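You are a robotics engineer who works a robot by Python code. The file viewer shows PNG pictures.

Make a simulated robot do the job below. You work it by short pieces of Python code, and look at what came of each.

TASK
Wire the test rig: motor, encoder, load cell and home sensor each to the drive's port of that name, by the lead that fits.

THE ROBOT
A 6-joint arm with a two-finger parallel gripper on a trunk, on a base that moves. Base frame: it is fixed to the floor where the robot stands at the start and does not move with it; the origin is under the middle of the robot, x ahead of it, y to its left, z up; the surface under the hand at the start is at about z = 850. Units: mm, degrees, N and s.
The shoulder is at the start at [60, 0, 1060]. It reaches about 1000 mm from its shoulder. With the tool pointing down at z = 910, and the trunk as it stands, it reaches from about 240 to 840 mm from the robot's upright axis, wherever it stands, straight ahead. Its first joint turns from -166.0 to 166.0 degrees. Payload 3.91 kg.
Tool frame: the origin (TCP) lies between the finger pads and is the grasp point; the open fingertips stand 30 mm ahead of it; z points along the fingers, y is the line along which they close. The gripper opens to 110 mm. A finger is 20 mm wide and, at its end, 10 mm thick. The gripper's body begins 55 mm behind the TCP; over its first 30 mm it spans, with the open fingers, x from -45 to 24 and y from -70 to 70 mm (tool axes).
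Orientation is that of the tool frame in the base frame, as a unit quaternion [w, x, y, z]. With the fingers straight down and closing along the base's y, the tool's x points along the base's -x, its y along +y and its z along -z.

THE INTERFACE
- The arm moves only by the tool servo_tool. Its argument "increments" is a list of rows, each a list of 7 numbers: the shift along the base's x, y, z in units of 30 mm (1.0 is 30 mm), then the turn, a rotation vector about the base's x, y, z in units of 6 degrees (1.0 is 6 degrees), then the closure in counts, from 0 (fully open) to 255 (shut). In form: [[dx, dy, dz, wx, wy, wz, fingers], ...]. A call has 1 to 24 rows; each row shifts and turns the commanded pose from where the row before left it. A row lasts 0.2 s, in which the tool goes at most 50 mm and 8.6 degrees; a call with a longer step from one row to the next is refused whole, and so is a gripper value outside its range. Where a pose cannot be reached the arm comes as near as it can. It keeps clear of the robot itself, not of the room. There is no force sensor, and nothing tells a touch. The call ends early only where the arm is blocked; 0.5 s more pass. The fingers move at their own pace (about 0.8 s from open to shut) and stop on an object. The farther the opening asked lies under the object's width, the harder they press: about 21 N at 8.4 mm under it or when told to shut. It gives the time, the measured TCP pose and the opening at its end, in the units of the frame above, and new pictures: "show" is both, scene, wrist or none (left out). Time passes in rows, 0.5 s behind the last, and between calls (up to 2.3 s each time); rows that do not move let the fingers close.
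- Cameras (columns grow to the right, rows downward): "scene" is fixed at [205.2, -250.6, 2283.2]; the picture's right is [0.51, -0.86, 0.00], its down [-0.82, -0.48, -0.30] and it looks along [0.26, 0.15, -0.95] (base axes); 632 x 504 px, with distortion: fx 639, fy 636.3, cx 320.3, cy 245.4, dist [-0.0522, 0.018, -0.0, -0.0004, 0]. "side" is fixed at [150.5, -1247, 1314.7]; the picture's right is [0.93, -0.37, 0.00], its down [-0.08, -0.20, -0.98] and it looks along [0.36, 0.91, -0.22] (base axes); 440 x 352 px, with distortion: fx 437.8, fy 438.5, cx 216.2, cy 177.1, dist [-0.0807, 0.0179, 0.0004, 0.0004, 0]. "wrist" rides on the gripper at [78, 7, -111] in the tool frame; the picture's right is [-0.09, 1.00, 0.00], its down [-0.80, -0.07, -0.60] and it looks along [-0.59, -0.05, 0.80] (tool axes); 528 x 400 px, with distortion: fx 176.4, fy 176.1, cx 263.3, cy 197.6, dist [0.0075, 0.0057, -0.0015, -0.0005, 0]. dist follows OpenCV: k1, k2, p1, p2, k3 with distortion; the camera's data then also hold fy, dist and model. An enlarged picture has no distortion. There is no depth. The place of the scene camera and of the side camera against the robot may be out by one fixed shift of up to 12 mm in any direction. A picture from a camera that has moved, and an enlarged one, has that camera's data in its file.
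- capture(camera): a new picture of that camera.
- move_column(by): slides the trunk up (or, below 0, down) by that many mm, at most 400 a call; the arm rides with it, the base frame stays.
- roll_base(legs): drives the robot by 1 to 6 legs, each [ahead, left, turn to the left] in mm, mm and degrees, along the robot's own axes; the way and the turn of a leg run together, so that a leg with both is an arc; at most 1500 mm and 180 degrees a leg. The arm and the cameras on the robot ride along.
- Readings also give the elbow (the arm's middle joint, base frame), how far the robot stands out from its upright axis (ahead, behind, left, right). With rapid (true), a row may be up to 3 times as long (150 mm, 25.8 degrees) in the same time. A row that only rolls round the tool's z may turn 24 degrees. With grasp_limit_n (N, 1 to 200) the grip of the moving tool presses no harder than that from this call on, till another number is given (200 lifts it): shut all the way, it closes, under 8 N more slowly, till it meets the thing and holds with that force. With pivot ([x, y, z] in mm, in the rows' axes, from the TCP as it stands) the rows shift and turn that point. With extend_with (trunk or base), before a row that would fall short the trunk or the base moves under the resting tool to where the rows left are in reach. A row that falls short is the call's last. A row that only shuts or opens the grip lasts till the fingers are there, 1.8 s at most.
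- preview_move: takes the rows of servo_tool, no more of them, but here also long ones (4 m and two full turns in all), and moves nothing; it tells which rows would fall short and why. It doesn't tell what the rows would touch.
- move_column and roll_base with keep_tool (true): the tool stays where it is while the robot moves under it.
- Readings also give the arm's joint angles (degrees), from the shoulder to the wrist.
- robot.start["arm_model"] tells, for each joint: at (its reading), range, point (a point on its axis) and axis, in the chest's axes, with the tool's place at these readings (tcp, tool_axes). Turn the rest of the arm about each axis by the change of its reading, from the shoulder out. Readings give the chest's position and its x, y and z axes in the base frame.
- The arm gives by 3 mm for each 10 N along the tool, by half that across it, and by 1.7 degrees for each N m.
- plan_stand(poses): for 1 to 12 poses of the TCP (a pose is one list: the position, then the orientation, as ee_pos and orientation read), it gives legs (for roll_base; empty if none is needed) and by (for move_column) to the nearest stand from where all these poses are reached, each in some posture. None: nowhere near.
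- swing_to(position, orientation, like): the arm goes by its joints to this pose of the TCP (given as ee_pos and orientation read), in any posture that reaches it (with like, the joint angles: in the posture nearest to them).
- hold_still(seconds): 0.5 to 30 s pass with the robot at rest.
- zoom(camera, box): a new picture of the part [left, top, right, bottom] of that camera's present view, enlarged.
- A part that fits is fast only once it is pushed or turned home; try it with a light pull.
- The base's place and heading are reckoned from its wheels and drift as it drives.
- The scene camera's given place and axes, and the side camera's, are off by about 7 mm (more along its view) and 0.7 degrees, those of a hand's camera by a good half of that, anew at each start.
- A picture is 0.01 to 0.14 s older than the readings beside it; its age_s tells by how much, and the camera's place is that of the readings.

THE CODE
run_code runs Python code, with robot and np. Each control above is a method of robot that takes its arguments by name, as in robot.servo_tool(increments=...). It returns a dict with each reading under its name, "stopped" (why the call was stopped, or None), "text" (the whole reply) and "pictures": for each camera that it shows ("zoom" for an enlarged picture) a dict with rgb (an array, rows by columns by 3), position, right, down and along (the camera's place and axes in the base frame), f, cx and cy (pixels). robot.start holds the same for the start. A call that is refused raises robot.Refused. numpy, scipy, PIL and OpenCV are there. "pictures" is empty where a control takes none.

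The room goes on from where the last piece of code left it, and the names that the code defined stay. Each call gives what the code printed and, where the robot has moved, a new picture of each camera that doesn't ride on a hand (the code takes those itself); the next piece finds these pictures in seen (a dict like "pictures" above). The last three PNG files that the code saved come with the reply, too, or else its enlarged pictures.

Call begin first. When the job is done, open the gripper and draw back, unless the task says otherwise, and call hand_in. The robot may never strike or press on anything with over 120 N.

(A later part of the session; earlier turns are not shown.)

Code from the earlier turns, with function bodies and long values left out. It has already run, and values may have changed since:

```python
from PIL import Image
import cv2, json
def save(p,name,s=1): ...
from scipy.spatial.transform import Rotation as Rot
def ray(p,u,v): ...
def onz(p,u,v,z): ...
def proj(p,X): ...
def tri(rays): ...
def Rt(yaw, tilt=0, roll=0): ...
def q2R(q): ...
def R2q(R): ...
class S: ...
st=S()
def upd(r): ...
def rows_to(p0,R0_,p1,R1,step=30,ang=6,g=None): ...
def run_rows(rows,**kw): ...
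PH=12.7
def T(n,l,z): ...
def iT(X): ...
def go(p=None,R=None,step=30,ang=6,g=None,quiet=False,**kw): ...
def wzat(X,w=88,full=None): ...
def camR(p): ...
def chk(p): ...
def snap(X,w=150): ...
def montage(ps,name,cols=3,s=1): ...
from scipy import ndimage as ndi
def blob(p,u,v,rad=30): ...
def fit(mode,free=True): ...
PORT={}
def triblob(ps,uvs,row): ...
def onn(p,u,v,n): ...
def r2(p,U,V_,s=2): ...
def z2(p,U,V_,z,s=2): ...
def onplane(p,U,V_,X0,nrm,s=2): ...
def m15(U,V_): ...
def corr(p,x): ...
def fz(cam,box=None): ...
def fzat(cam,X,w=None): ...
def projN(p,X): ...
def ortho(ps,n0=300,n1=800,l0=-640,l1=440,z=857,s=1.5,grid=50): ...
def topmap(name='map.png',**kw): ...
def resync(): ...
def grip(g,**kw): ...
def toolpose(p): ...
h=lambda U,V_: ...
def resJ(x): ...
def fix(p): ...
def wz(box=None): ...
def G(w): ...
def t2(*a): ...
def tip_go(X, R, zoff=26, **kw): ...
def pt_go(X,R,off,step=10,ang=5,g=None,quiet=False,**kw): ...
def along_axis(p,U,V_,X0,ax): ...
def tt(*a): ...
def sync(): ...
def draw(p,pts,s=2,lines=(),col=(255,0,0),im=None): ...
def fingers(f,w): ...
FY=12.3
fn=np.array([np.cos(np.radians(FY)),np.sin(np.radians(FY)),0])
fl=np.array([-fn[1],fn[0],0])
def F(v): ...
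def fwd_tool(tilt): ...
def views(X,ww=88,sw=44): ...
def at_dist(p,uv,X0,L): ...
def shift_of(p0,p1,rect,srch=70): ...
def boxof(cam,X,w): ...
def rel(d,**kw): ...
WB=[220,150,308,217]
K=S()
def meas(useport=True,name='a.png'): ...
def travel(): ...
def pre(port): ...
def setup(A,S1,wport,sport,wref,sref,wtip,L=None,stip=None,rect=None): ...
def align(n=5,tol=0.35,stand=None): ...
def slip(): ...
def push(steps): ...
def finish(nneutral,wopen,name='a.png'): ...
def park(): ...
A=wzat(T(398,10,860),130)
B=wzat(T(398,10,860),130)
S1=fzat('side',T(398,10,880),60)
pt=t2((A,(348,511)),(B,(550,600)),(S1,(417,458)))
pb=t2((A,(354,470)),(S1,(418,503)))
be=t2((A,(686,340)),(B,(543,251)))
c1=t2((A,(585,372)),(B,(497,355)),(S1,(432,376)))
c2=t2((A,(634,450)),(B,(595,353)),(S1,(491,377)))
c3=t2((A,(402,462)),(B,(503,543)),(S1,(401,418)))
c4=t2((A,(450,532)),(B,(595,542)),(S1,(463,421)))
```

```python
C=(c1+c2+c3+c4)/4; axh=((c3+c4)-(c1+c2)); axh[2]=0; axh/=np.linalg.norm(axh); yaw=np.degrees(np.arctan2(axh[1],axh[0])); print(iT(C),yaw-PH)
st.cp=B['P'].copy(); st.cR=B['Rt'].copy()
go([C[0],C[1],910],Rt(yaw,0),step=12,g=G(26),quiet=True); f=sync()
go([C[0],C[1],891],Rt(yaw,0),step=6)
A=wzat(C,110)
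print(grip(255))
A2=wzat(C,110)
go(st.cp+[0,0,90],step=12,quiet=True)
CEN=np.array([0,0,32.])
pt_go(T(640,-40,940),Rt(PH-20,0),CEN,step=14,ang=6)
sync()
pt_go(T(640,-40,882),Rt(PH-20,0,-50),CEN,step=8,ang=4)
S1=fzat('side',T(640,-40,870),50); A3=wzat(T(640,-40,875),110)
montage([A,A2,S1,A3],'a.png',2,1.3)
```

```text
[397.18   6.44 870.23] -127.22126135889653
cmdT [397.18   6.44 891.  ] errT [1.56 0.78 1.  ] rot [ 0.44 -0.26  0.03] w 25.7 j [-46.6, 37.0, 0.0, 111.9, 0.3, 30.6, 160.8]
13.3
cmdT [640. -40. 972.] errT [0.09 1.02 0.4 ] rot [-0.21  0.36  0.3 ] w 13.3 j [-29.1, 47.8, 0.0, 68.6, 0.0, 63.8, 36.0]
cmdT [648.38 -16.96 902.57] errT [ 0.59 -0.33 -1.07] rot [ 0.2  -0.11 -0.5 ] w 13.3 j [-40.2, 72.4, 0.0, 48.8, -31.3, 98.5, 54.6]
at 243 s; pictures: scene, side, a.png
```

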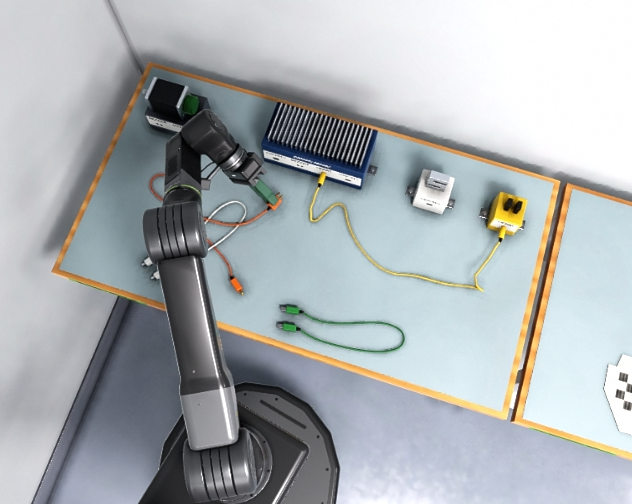

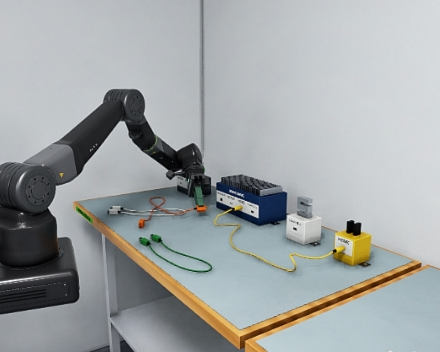

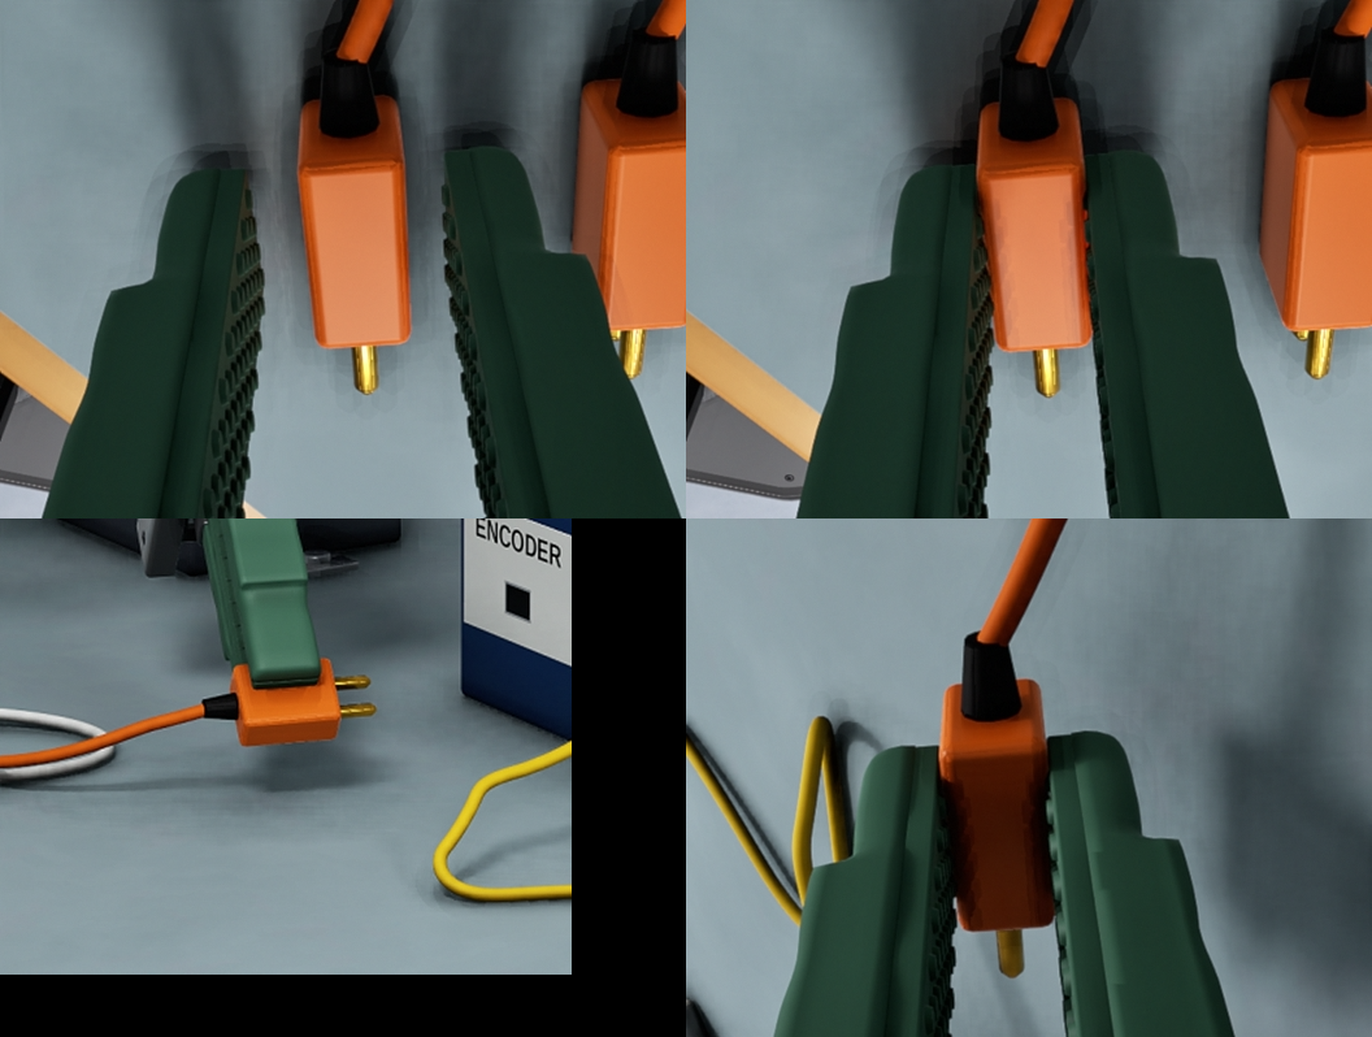

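```python
AM=robot.start['arm_model']
def fk(r):
    q=np.array(r['joint angles'])-np.array(AM['at']); R=np.eye(3); t=np.zeros(3); pts=[];axs=[]
    for i in range(7):
        p=R@np.array(AM['point'][i])+t; a=R@np.array(AM['axis'][i]); pts.append(p); axs.append(a)
        if np.linalg.norm(a)>0:
            Ri=Rot.from_rotvec(a/np.linalg.norm(a)*q[i],degrees=True).as_matrix(); R=Ri@R; t=Ri@(t-p)+p
    Cx=np.array(r['chest axes']).T; c0=np.array(r['chest position'])
    return [Cx@p+c0 for p in pts],[Cx@a for a in axs],Cx@(R@np.array(AM['tcp'])+t)+c0
pts,axs,tcp=fk(st.r)
print('elbow',iT(pts[3]),'wrist',iT(pts[5]),'wrist on forearm',iT(pts[5]+axs[5]*65),'tcp',iT(tcp))
montage([fzat('side',T(700,150,980),110),fzat('scene',T(700,150,980),150)],'a.png',2,1.3)
```

```text
elbow [ 411.62   42.79 1235.59] wrist [ 702.8   131.19 1034.75] wrist on forearm [ 661.64  172.37 1005.86] tcp [648.56 -15.83 902.59]
at 243 s; pictures: a.png
```

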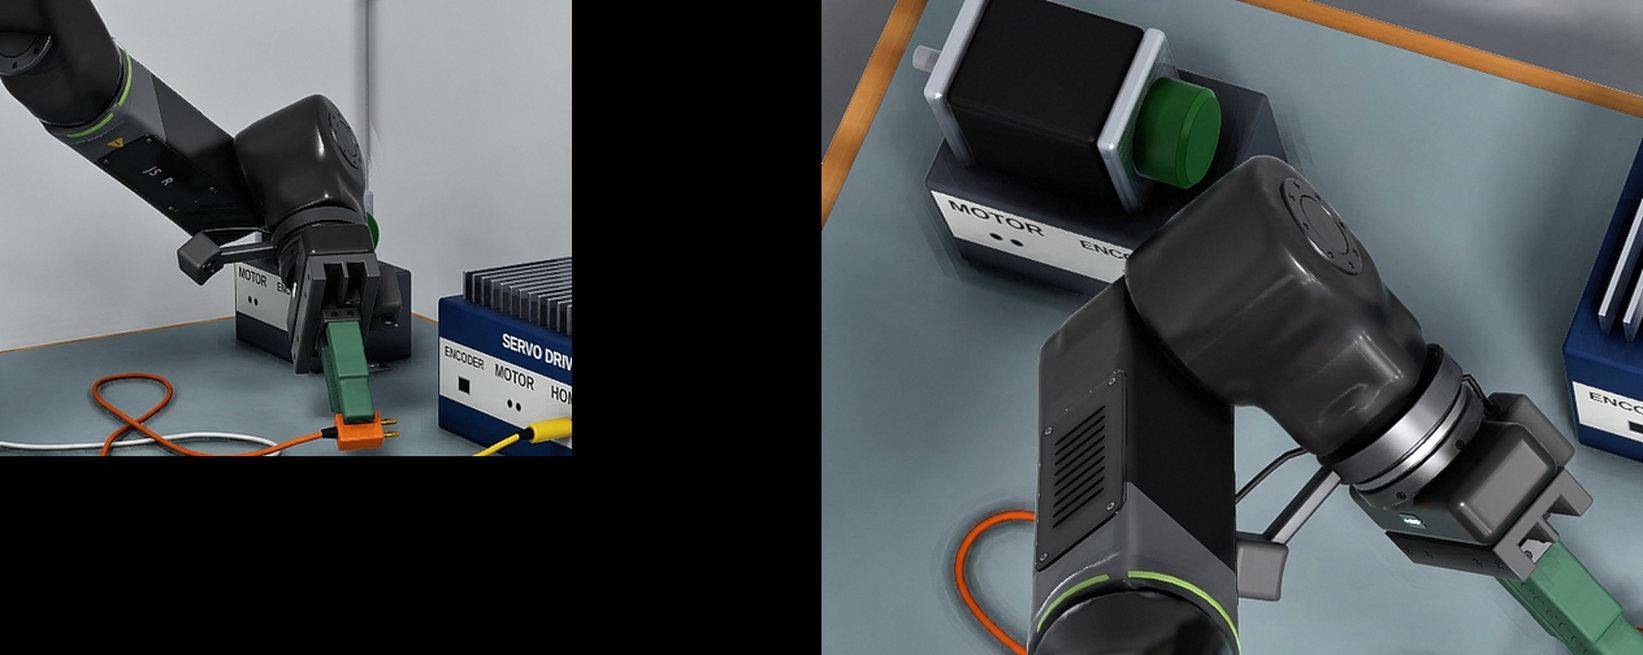

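```python
sync()
pt_go(T(640,-40,863),Rt(PH-20,0,-50),CEN,step=4)
ims=[fzat('side',T(640,-40,870),50)]
print(grip(G(19)))
ims.append(fzat('side',T(640,-40,870),50))
go(st.cp-st.cR[:,2]*20,step=2.5,quiet=True)
ims.append(fzat('side',T(640,-40,870),50))
montage(ims,'a.png',3,1.3)
```

```text
cmdT [648.38 -16.96 883.57] errT [-1.31 -1.03  0.63] rot [0.21 0.03 0.07] w 13.2 j [-40.3, 73.6, 0.0, 49.2, -31.4, 96.9, 55.1]
19.0
at 248 s; pictures: scene, side, a.png
```

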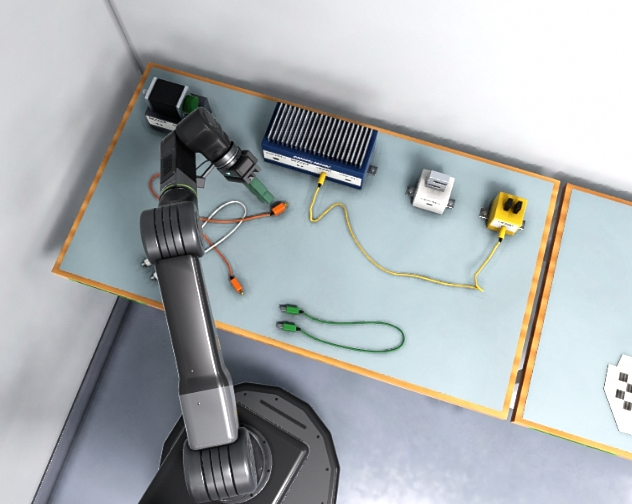

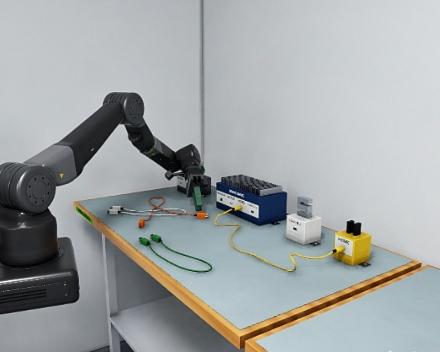

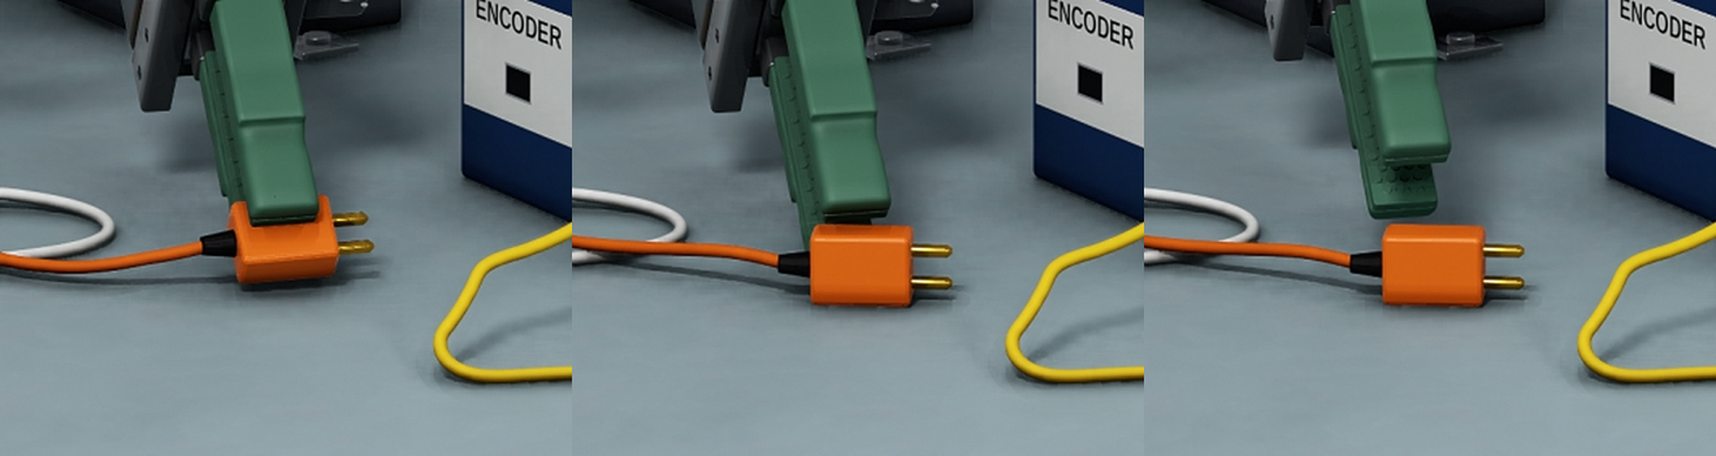

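```python
go(st.cp+[0,0,40],step=10,quiet=True)
pt_go(T(630,-45,915),Rt(PH-20,0),CEN,step=10,ang=5,g=G(34)); f=sync()
A=wz([130,20,400,225]); save(A,'a.png',2)
S1=fzat('side',T(640,-40,870),50); save(S1,'b.png',2)
montage([ims[0]],'c.png',1,2)
```

```text
cmdT [630. -45. 947.] errT [-1.18  0.57  0.5 ] rot [-0.25 -0.33  0.08] w 34.1 j [-28.9, 48.4, 0.0, 72.7, -0.4, 58.7, 36.3]
at 252 s; pictures: scene, side, a.png, b.png, c.png
```

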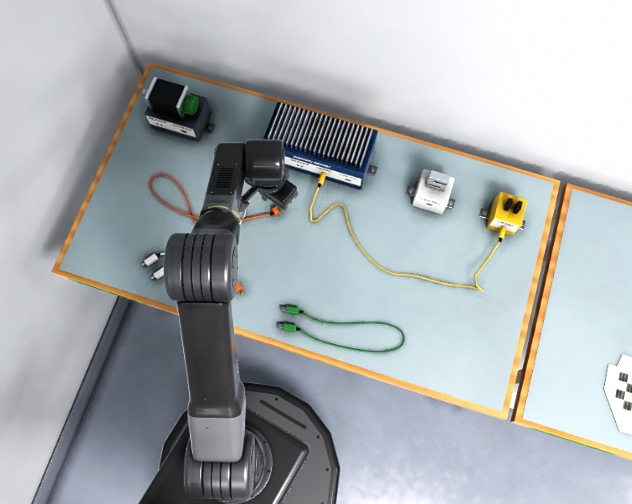

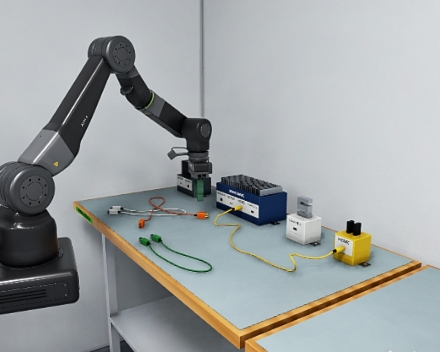

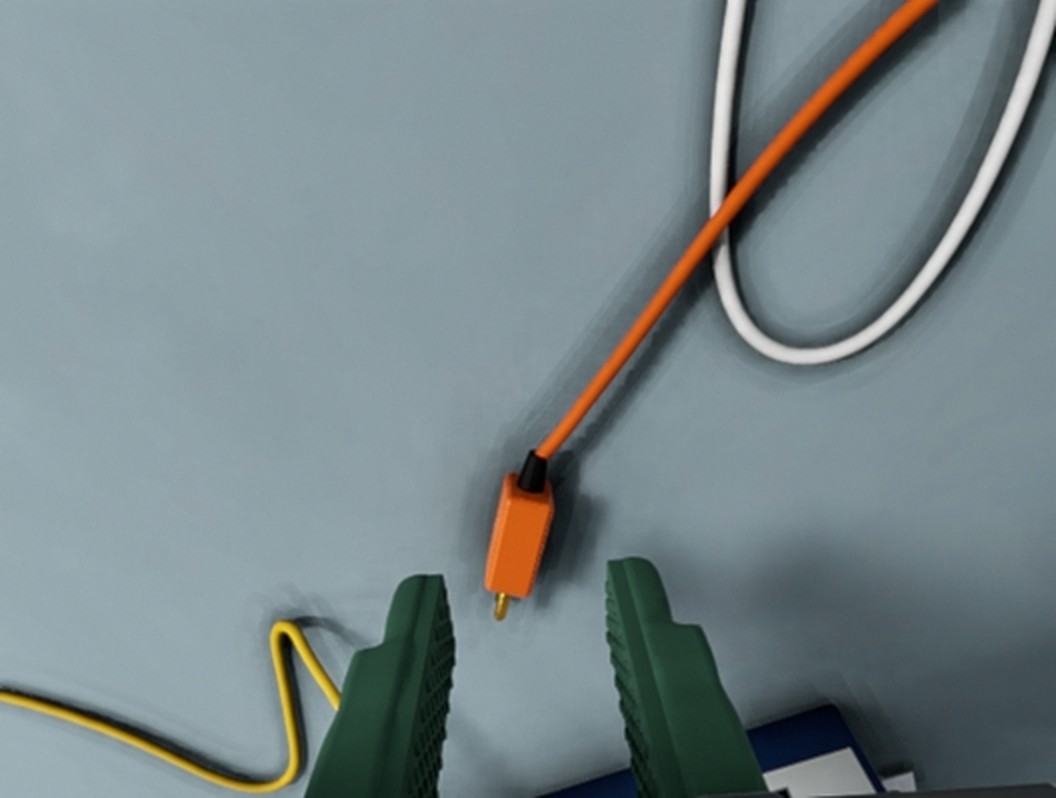

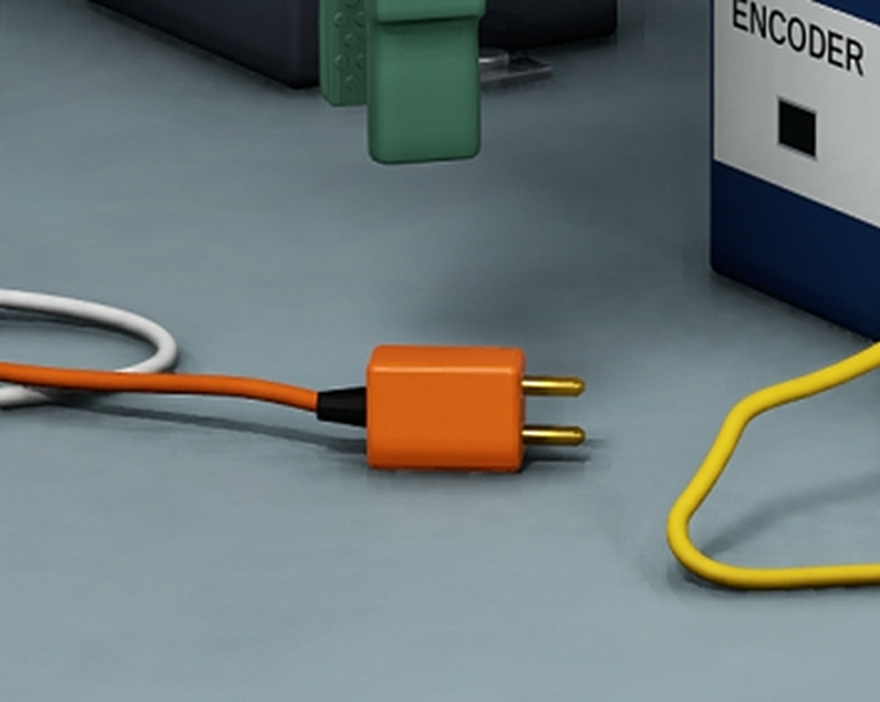

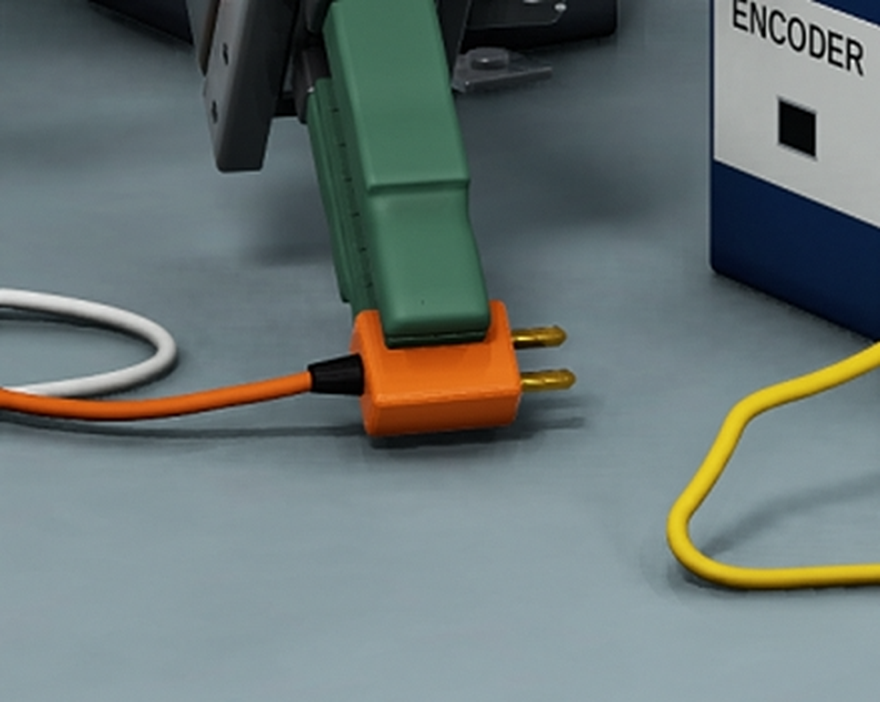

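```python
def arm():
    pts,axs,tcp=fk(st.r); print('  wrist',iT(pts[5]),'forearm end',iT(pts[5]+axs[5]*65),'elbow',iT(pts[3]))
be=t2((A,(539,453)),(S1,(317,406))); pt=t2((A,(499,618)),(S1,(584,386)))
axh=pt-be; axh[2]=0; axh/=np.linalg.norm(axh); yaw=np.degrees(np.arctan2(axh[1],axh[0])); print(yaw-PH)
C=be+axh*25
go([C[0],C[1],915],Rt(yaw,0),step=12,g=G(26),quiet=True); f=sync()
go([C[0],C[1],891],Rt(yaw,0),step=6)
A=wzat(C,110)
print(grip(255))
A2=wzat(C,110)
pt_go(T(590,-30,920),Rt(PH-20,0),CEN,step=10,quiet=True)
pt_go(T(560,-30,940),Rt(PH-10,0,56),CEN,step=10,ang=4); arm()
Rr_=Rt(PH-10,0,100); p=T(560,-30,990)-Rr_@CEN
print(robot.preview_move(increments=rows_to(st.cp,st.cR,p,Rr_,20,5))['text'])
montage([A,A2,wz([200,110,330,208])],'a.png',3)
```

```text
[616.44 -34.92 860.06] [0.52, 0.52]
[657.16 -67.02 865.21] [0.01, 0.01]
-38.25808709928991
cmdT [636.08 -50.4  891.  ] errT [-0.45  0.23  1.  ] rot [ 0.09 -0.14  0.26] w 26.1 j [-28.1, 53.8, 0.0, 72.7, -0.1, 53.1, 53.4]
13.1
cmdT [555.39 -56.13 957.89] errT [-1.64  0.22  0.61] rot [ 0.36 -0.16 -0.19] w 13.1 j [-5.9, 45.9, 0.0, 85.8, 65.5, 66.0, -35.7]
  wrist [ 522.77 -223.6  1072.59] forearm end [ 565.09 -201.52 1116.71] elbow [ 331.53 -173.4  1393.75]
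every row is in reach
at 261 s; pictures: scene, side, a.png
```

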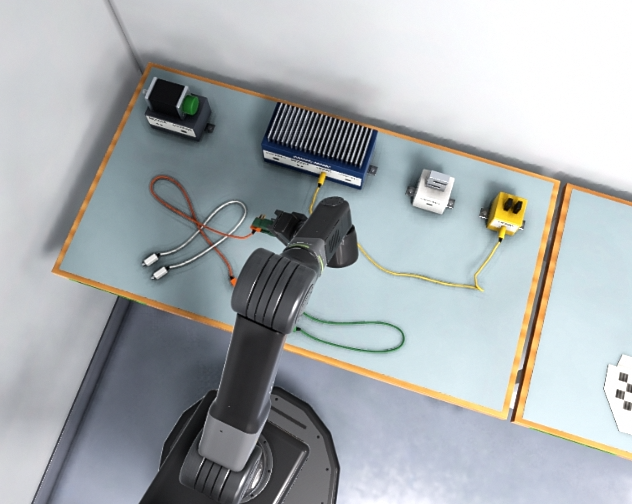

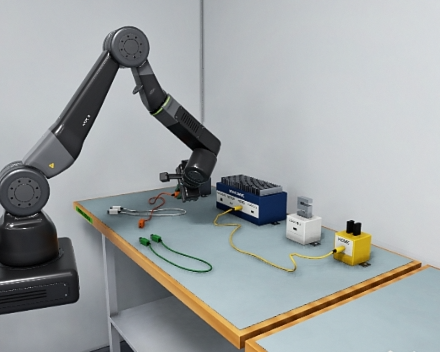

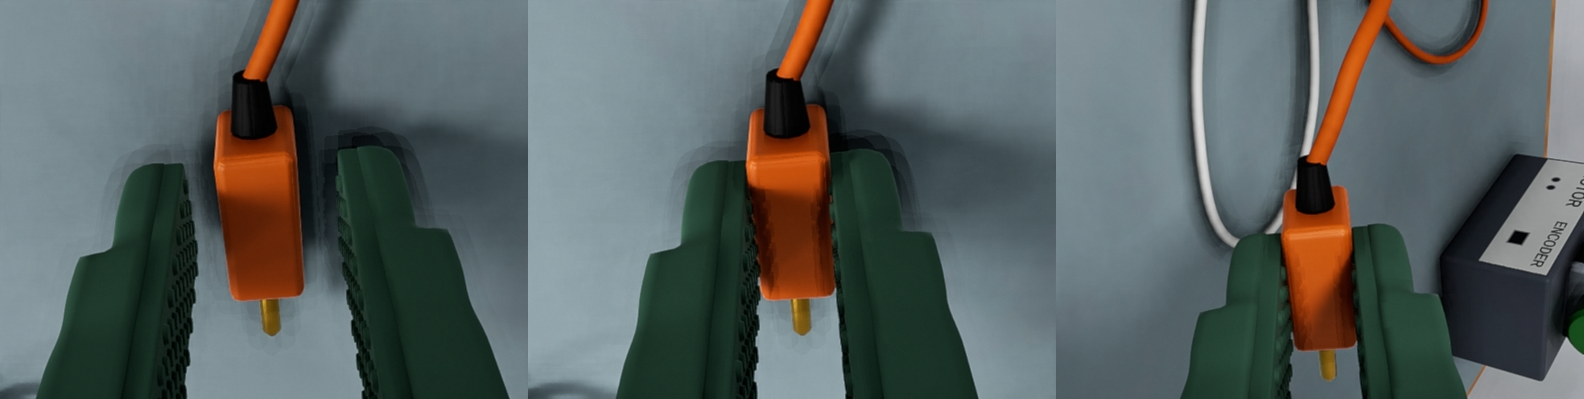

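```python
pt_go(T(560,-30,1005),Rt(PH-10,0,100),CEN,step=10,ang=4); arm()
robot.hold_still(seconds=1)
pt_go(T(560,-30,940),Rt(PH-10,0,57),CEN,step=10,ang=4,quiet=True)
pt_go(T(560,-30,880),Rt(PH-10,0,57),CEN,step=8,quiet=True); sync()
pt_go(T(560,-30,864),Rt(PH-10,0,57),CEN,step=4); arm()
A=wz([200,110,330,208]); S1=fzat('side',T(560,-70,875),70); S2=fzat('scene',T(560,-40,865),100)
print(iT(A['P']+A['Rt']@CEN))
montage([A,S1,S2],'a.png',3,1.1)
```

```text
cmdT [554.53 -61.04 999.44] errT [ 0.51 -1.01  0.16] rot [ 0.55  0.05 -0.34] w 13.0 j [2.1, 59.6, 0.0, 83.0, 92.7, 101.0, -52.0]
  wrist [ 517.17 -259.1   963.31] forearm end [ 566.27 -275.28 1002.71] elbow [ 393.66 -229.46 1319.24]
cmdT [555.34 -56.43 881.43] errT [0.66 0.94 1.37] rot [-0.02 -0.14 -0.04] w 13.0 j [-5.4, 55.5, 0.0, 84.7, 69.3, 63.5, -44.8]
  wrist [ 523.75 -223.87  995.67] forearm end [ 573.05 -207.05 1034.56] elbow [ 382.92 -182.46 1343.32]
[560.95 -29.5  865.79]
at 271 s; pictures: scene, side
```

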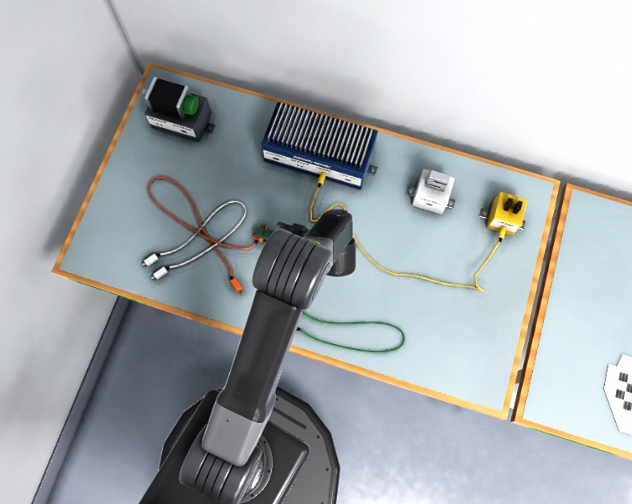

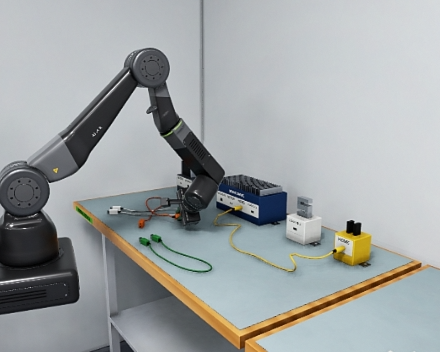

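View /workdir/runs/start0/a.png

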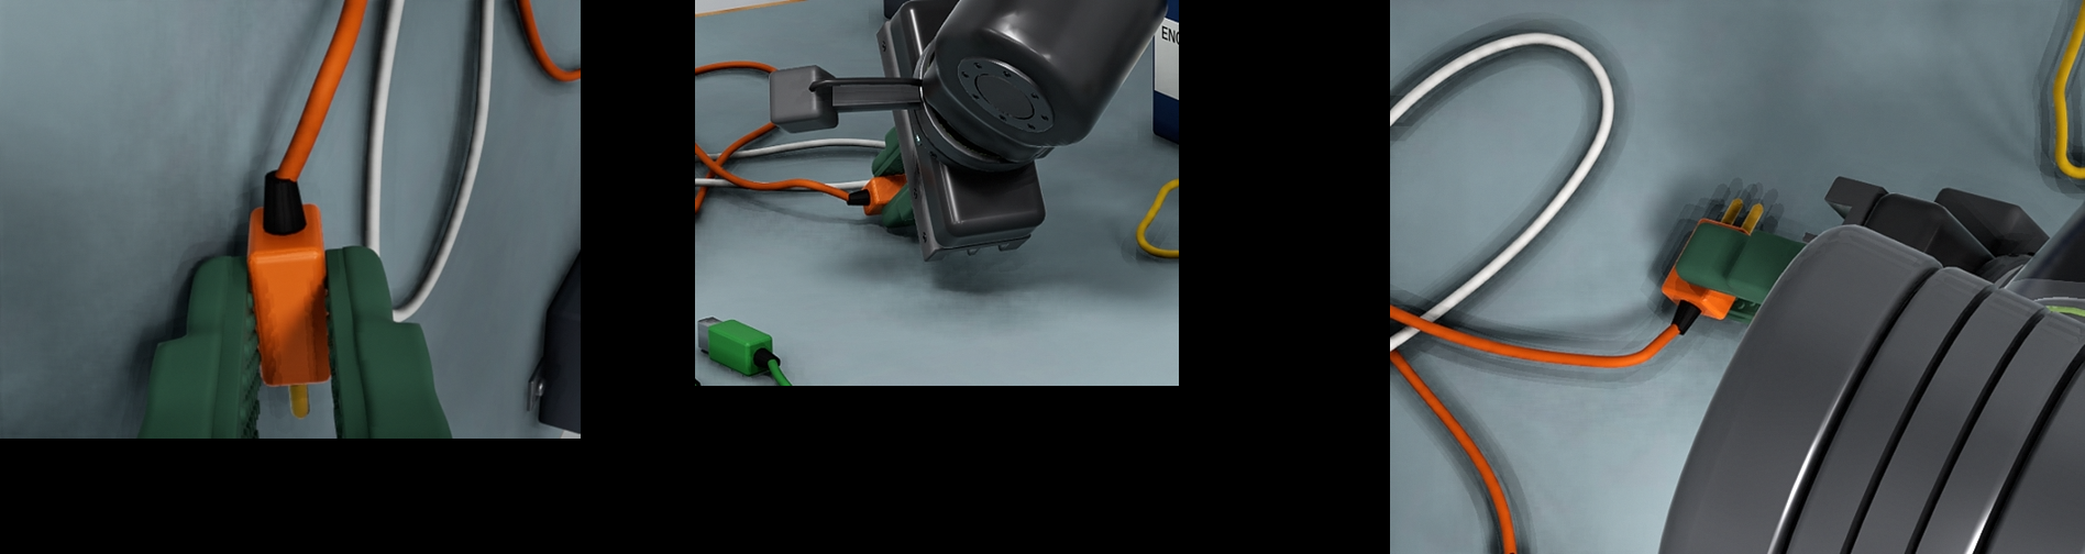

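```python
bx=[200,110,330,208]
go(st.cp+[0,0,-3],step=1.5)
ims=[wz(bx)]
st.g=G(17.5); go(st.cp+[0,0,1],quiet=True); print(upd(robot.hold_still(seconds=0.5))['grip_width'])
ims.append(wz(bx))
go(st.cp-st.cR[:,2]*20,step=2,quiet=True)
ims.append(wz(bx))
montage(ims,'a.png',3)
```

```text
cmdT [555.34 -56.43 878.43] errT [-0.59  0.4   2.57] rot [ 0.14 -0.29  0.01] w 13.0 j [-5.3, 55.9, 0.0, 84.6, 69.4, 63.6, -45.2]
16.0
at 276 s; pictures: scene, side, a.png
```

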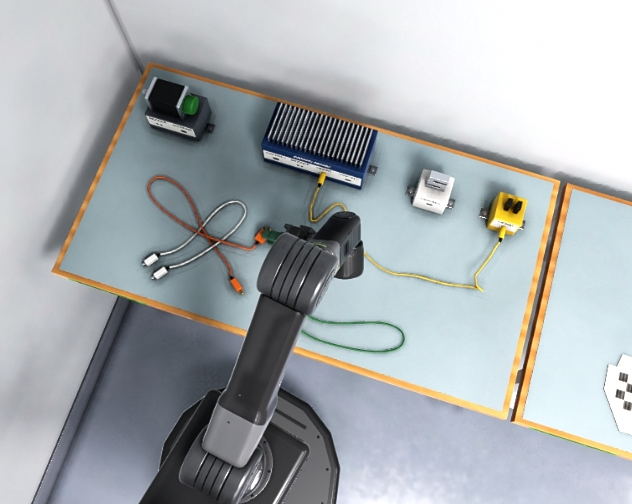

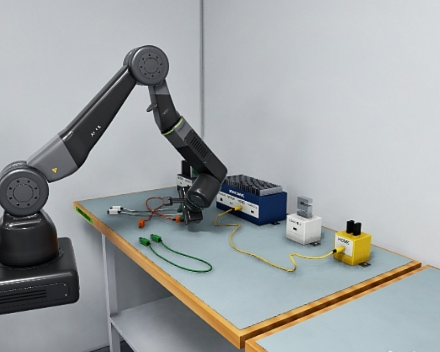

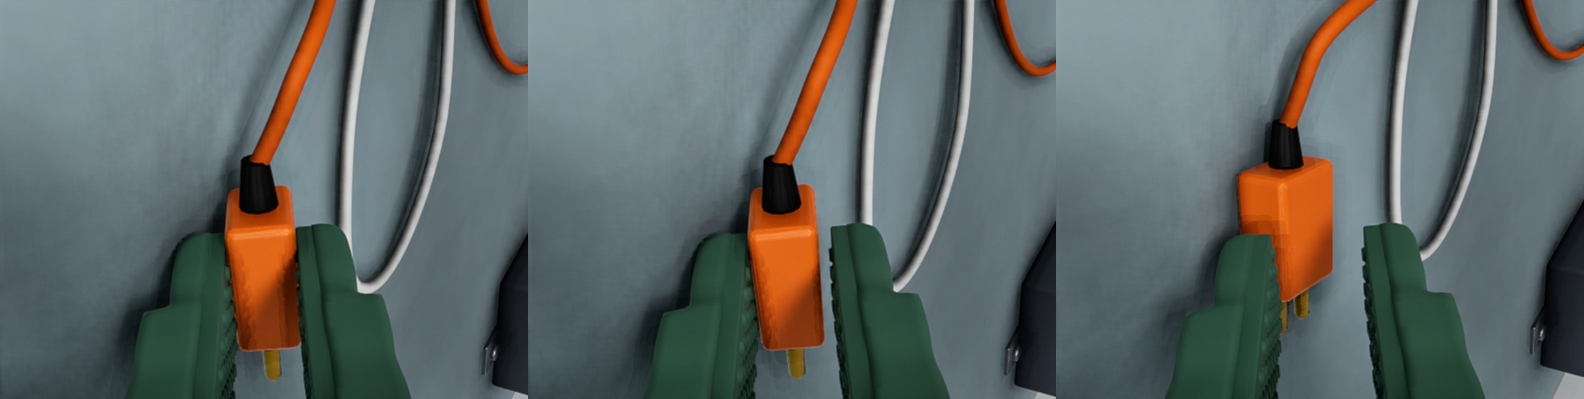

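```python
go(st.cp+[0,0,40],step=10,quiet=True)
pt_go(T(560,-36,915),Rt(PH-10,10),CEN,step=10,ang=5,g=G(36),quiet=True); f=sync()
tip_go(T(560,-36,882),Rt(PH-10,10),zoff=26.7,step=8)
def hoverviews(X,w):
    A=wzat(X,110); S1=fzat('side',X+[0,0,8],50)
    Image.fromarray(draw(A,fingers(A,w))).save('a.png'); Image.fromarray(draw(S1,fingers(A,w))).save('b.png')
    print([proj(S1,Y)*2+.5 for Y in fingers(A,w)]); return A,S1
A,S1=hoverviews(T(560,-36,857),36)
```

```text
cmdT [555.43 -35.19 908.29] errT [0.18 0.7  0.51] rot [ 0.12 -0.21 -0.04] w 35.9 j [-34.2, 43.1, 0.0, 95.0, -9.4, 33.4, 38.9]
[array([525.01, 285.26]), array([457.37, 231.35]), array([430.09, 314.73]), array([364.29, 259.9 ])]
at 283 s; pictures: scene, side, a.png, b.png
```

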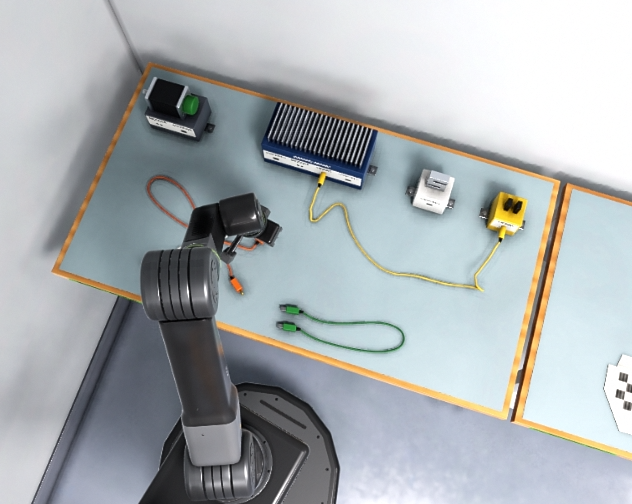

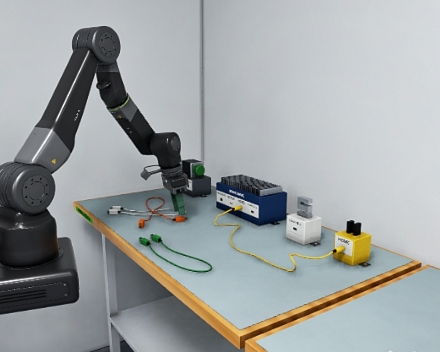

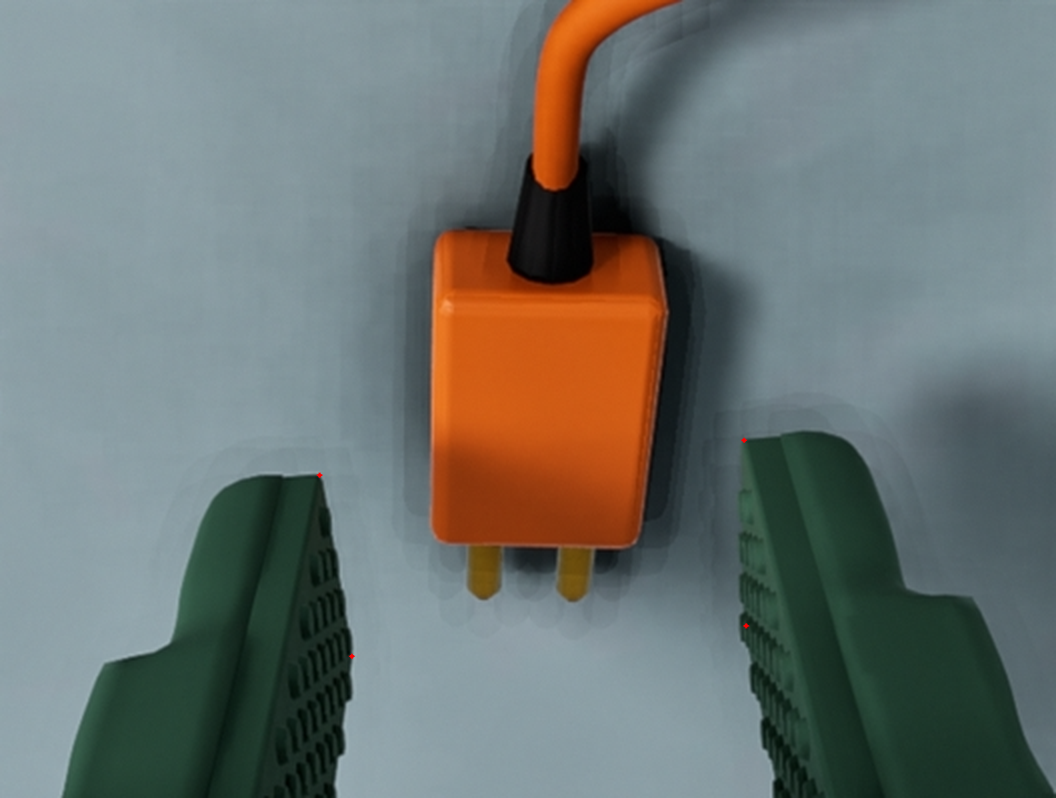

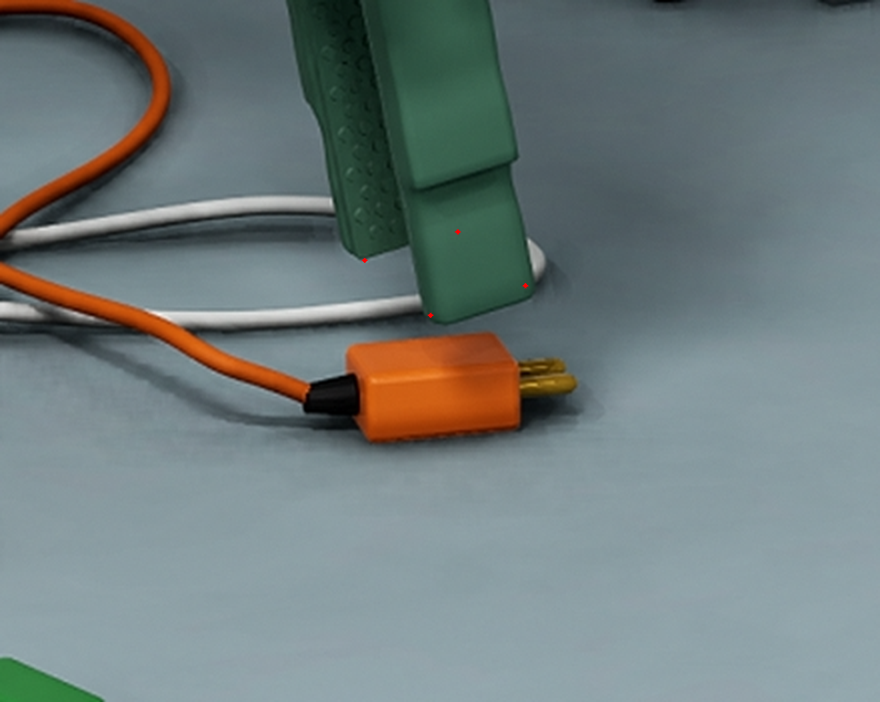

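```python
p1=t2((A,(484,599)),(S1,(578,384))); p2=t2((A,(572,601)),(S1,(567,366))); be=t2((A,(556,172)),(S1,(306,398)))
tipc=(p1+p2)/2; axh=tipc-be; print(np.linalg.norm(axh),axh[2]); axh[2]=0; axh/=np.linalg.norm(axh); yaw=np.degrees(np.arctan2(axh[1],axh[0])); print(yaw-PH)
def pick(GP,yaw,A,zoff=26.7,tilt=10,lift=45):
    st.cp=A['P'].copy(); st.cR=A['Rt'].copy()
    X0=st.cp+st.cR@[0,0,zoff]
    tip_go([GP[0],GP[1],X0[2]],Rt(yaw,tilt),zoff=zoff,step=5,quiet=True)
    tip_go(GP,Rt(yaw,tilt),zoff=zoff,step=4)
    a=wz(WB); print('w',grip(255)); b=wz(WB)
    go(st.cp+[0,0,lift],step=8,quiet=True); c=wz(WB)
    return [a,b,c]
GP=be+axh*23.5; GP[2]=(tipc[2]+be[2])/2; print(iT(GP))
ims=pick(GP,yaw,A); montage(ims,'c.png',3)
OFF=np.array([0,0,26.7])+fwd_tool(10)*28.5
PM=(PORT['dM1']+PORT['dM2'])/2
pt_go(PM-fn*45,Rt(FY,10),OFF,step=12,quiet=True); sync()
pt_go(PM-fn*15,Rt(FY,10),OFF,step=8)
A,S1=pre(PM)
```

```text
[584.14 -47.9  856.24] [0.51, 0.51]
[587.1  -38.46 856.63] [0.3, 0.3]
[536.21 -27.47 856.63] [0.71, 0.71]
51.848703034494335 -0.20100895217126435
-17.63743444040491
[558.61 -34.59 856.53]
cmdT [554.19 -33.18 882.83] errT [-1.81  1.16  1.77] rot [-0.39  0.02  0.18] w 35.9 j [-35.0, 46.2, 0.0, 95.7, -13.0, 31.2, 50.4]
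w 20.9
cmdT [698.72 -68.86 916.07] errT [-0.8   0.86 -0.37] rot [-0.27 -0.07  0.13] w 20.9 j [-25.9, 54.6, 0.0, 67.2, -3.5, 48.4, 15.5]
at 291 s; pictures: scene, side, c.png, a.png, b.png
```

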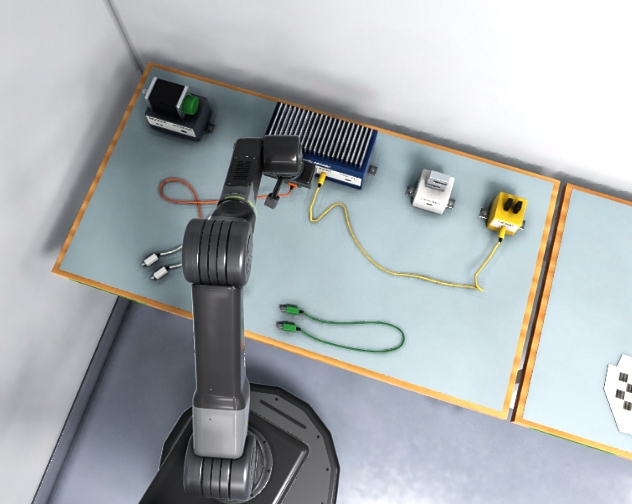

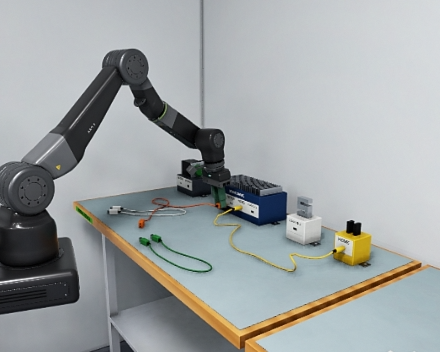

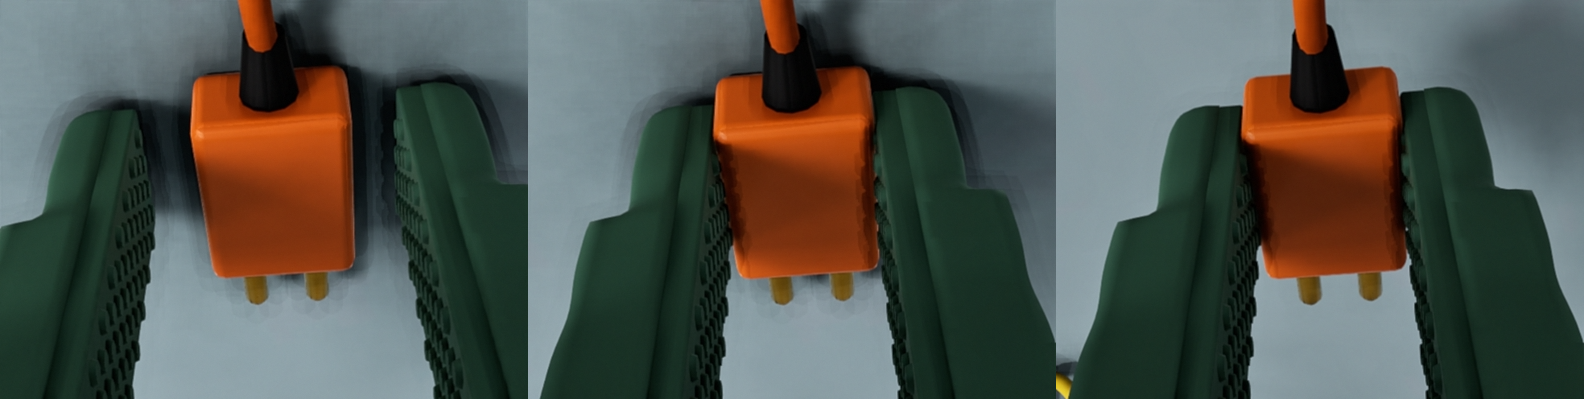

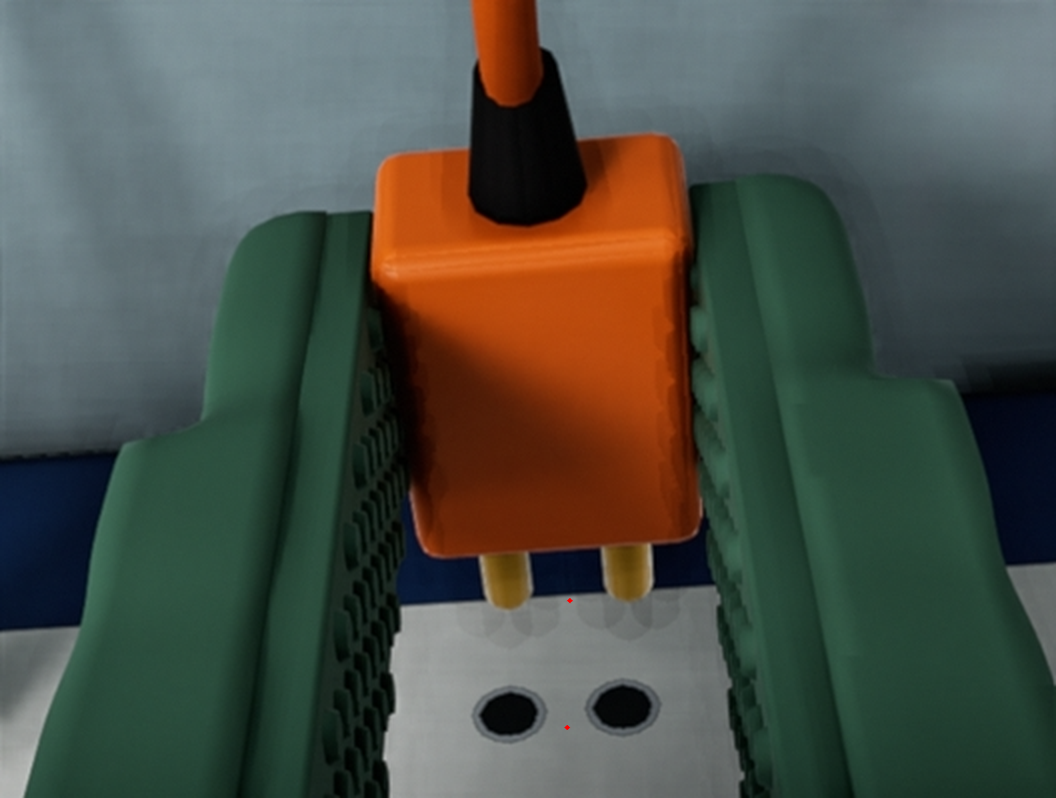

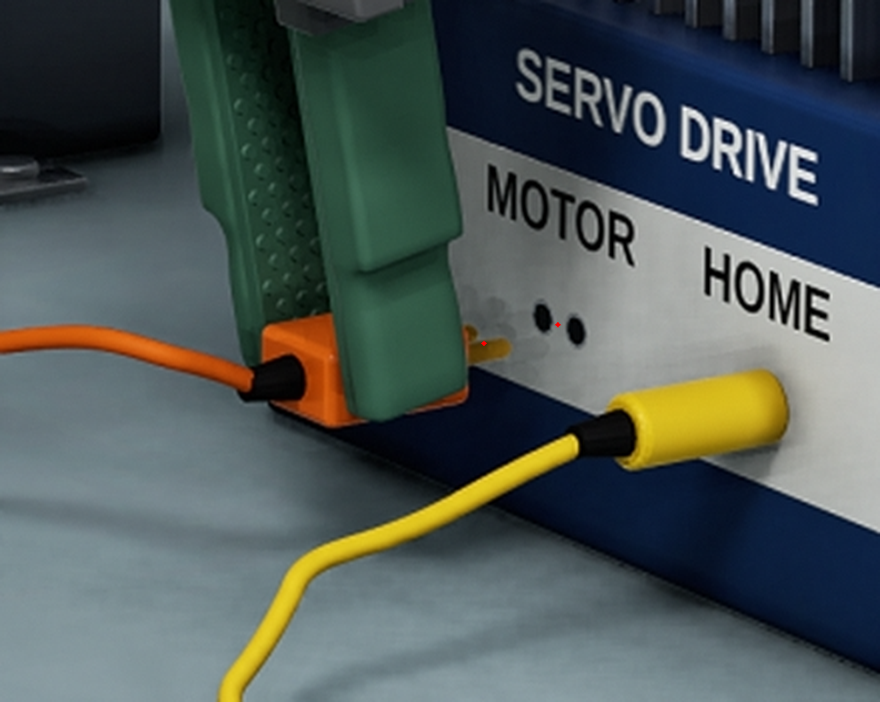

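```python
K.holes=[0]
def meas(useport=True,name='a.png'):
    A=wz(WB); S1=fz('side',K.sbox)
    sh,q=shift_of(K.S0,S1,K.rect)
    Rr,e1=tri([(A['position'],A['Rt']@K.refdir),r2(S1,*(K.sref+sh))])
    Tt=Rr+A['Rt']@K.tipv
    b=None
    if useport:
        bs=[]
        for hh in K.holes:
            u,v=proj(A,K.Pq+fl*hh); g=ndi.uniform_filter(A['rgb'].astype(float).mean(2),5)
            u,v=int(round(u)),int(round(v)); w_=g[v-10:v+11,u-10:u+11]; j,i=np.unravel_index(w_.argmin(),w_.shape)
            bs.append(portblob(A,u-10+i,v-10+j))
        b=np.mean(bs,0)
    if b is not None:
        Pq,e2=tri([ray(A,*b),r2(S1,*K.sport)]); print('port-tip',F(Pq-Tt),e1,e2,'q',round(q,2))
    else: Pq=K.Pq; print('port-tip(no blob)',F(Pq-Tt),e1,'q',round(q,2))
    K.A=A;K.S=S1;K.Tt=Tt
    im=draw(A,[Tt,Pq],1.5)
    if b is not None:
        for bb in bs: cv2.circle(im,(int(round((bb[0]+.5)*1.5)),int(round((bb[1]+.5)*1.5))),2,(0,255,0),-1)
    montage([im,draw(S1,[Tt,Pq,Rr],1.5)],name,2)
    return F(Pq-Tt)
def portblob(p,u,v):
    g=p['rgb'].astype(float).max(2); lo=np.median(g[v-1:v+2,u-1:u+2])
    L,n=ndi.label(g<lo+22); m=ndi.binary_fill_holes(L==L[v,u]); yy,xx=np.nonzero(m)
    return np.array([xx.mean(),yy.mean()])
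K.holes=[-5,5]
d=setup(A,S1,(565.5,710.5),(559,324),(527,190),(293,377),(568,582),40,(485.5,341.5),(262,320,440,425))
rel([d[0]-9,d[1],d[2]],step=3)
d=align()
```

```text
[746.56 -69.37 889.21] [0.83, 0.83]
[690.79 -67.92 888.57] [0.7, 0.7]
by length: port-tip [15.8  -1.42  1.78] yaw 0.5075239091092465 pitch -1.6332298068563165
[731.45 -68.05 888.08] [0.96, 0.96]
by stereo: port-tip [15.12 -1.21  1.14] yaw 0.20793474381361227 pitch -0.693034540619594 len 40.66935881094046
cmdT [705.17 -70.23 917.53] errT [0.07 1.5  0.07] rot [-0.27 -0.07  0.13] w 20.9 j [-25.6, 55.1, 0.0, 65.6, -3.3, 49.5, 15.1]
port-tip [ 8.36  0.32 -0.73] [0.26, 0.26] [0.37, 0.37] q 0.98
port-tip [8.3  0.18 0.68] [0.1, 0.1] [0.01, 0.01] q 0.98
port-tip [ 8.22 -0.2  -0.67] [0.49, 0.49] [0.61, 0.61] q 0.98
port-tip [ 8.12 -0.33 -0.65] [0.49, 0.49] [0.64, 0.64] q 0.98
port-tip [8.49 0.61 0.87] [0.54, 0.54] [0.44, 0.44] q 0.98
at 294 s; pictures: scene, side, a.png
```

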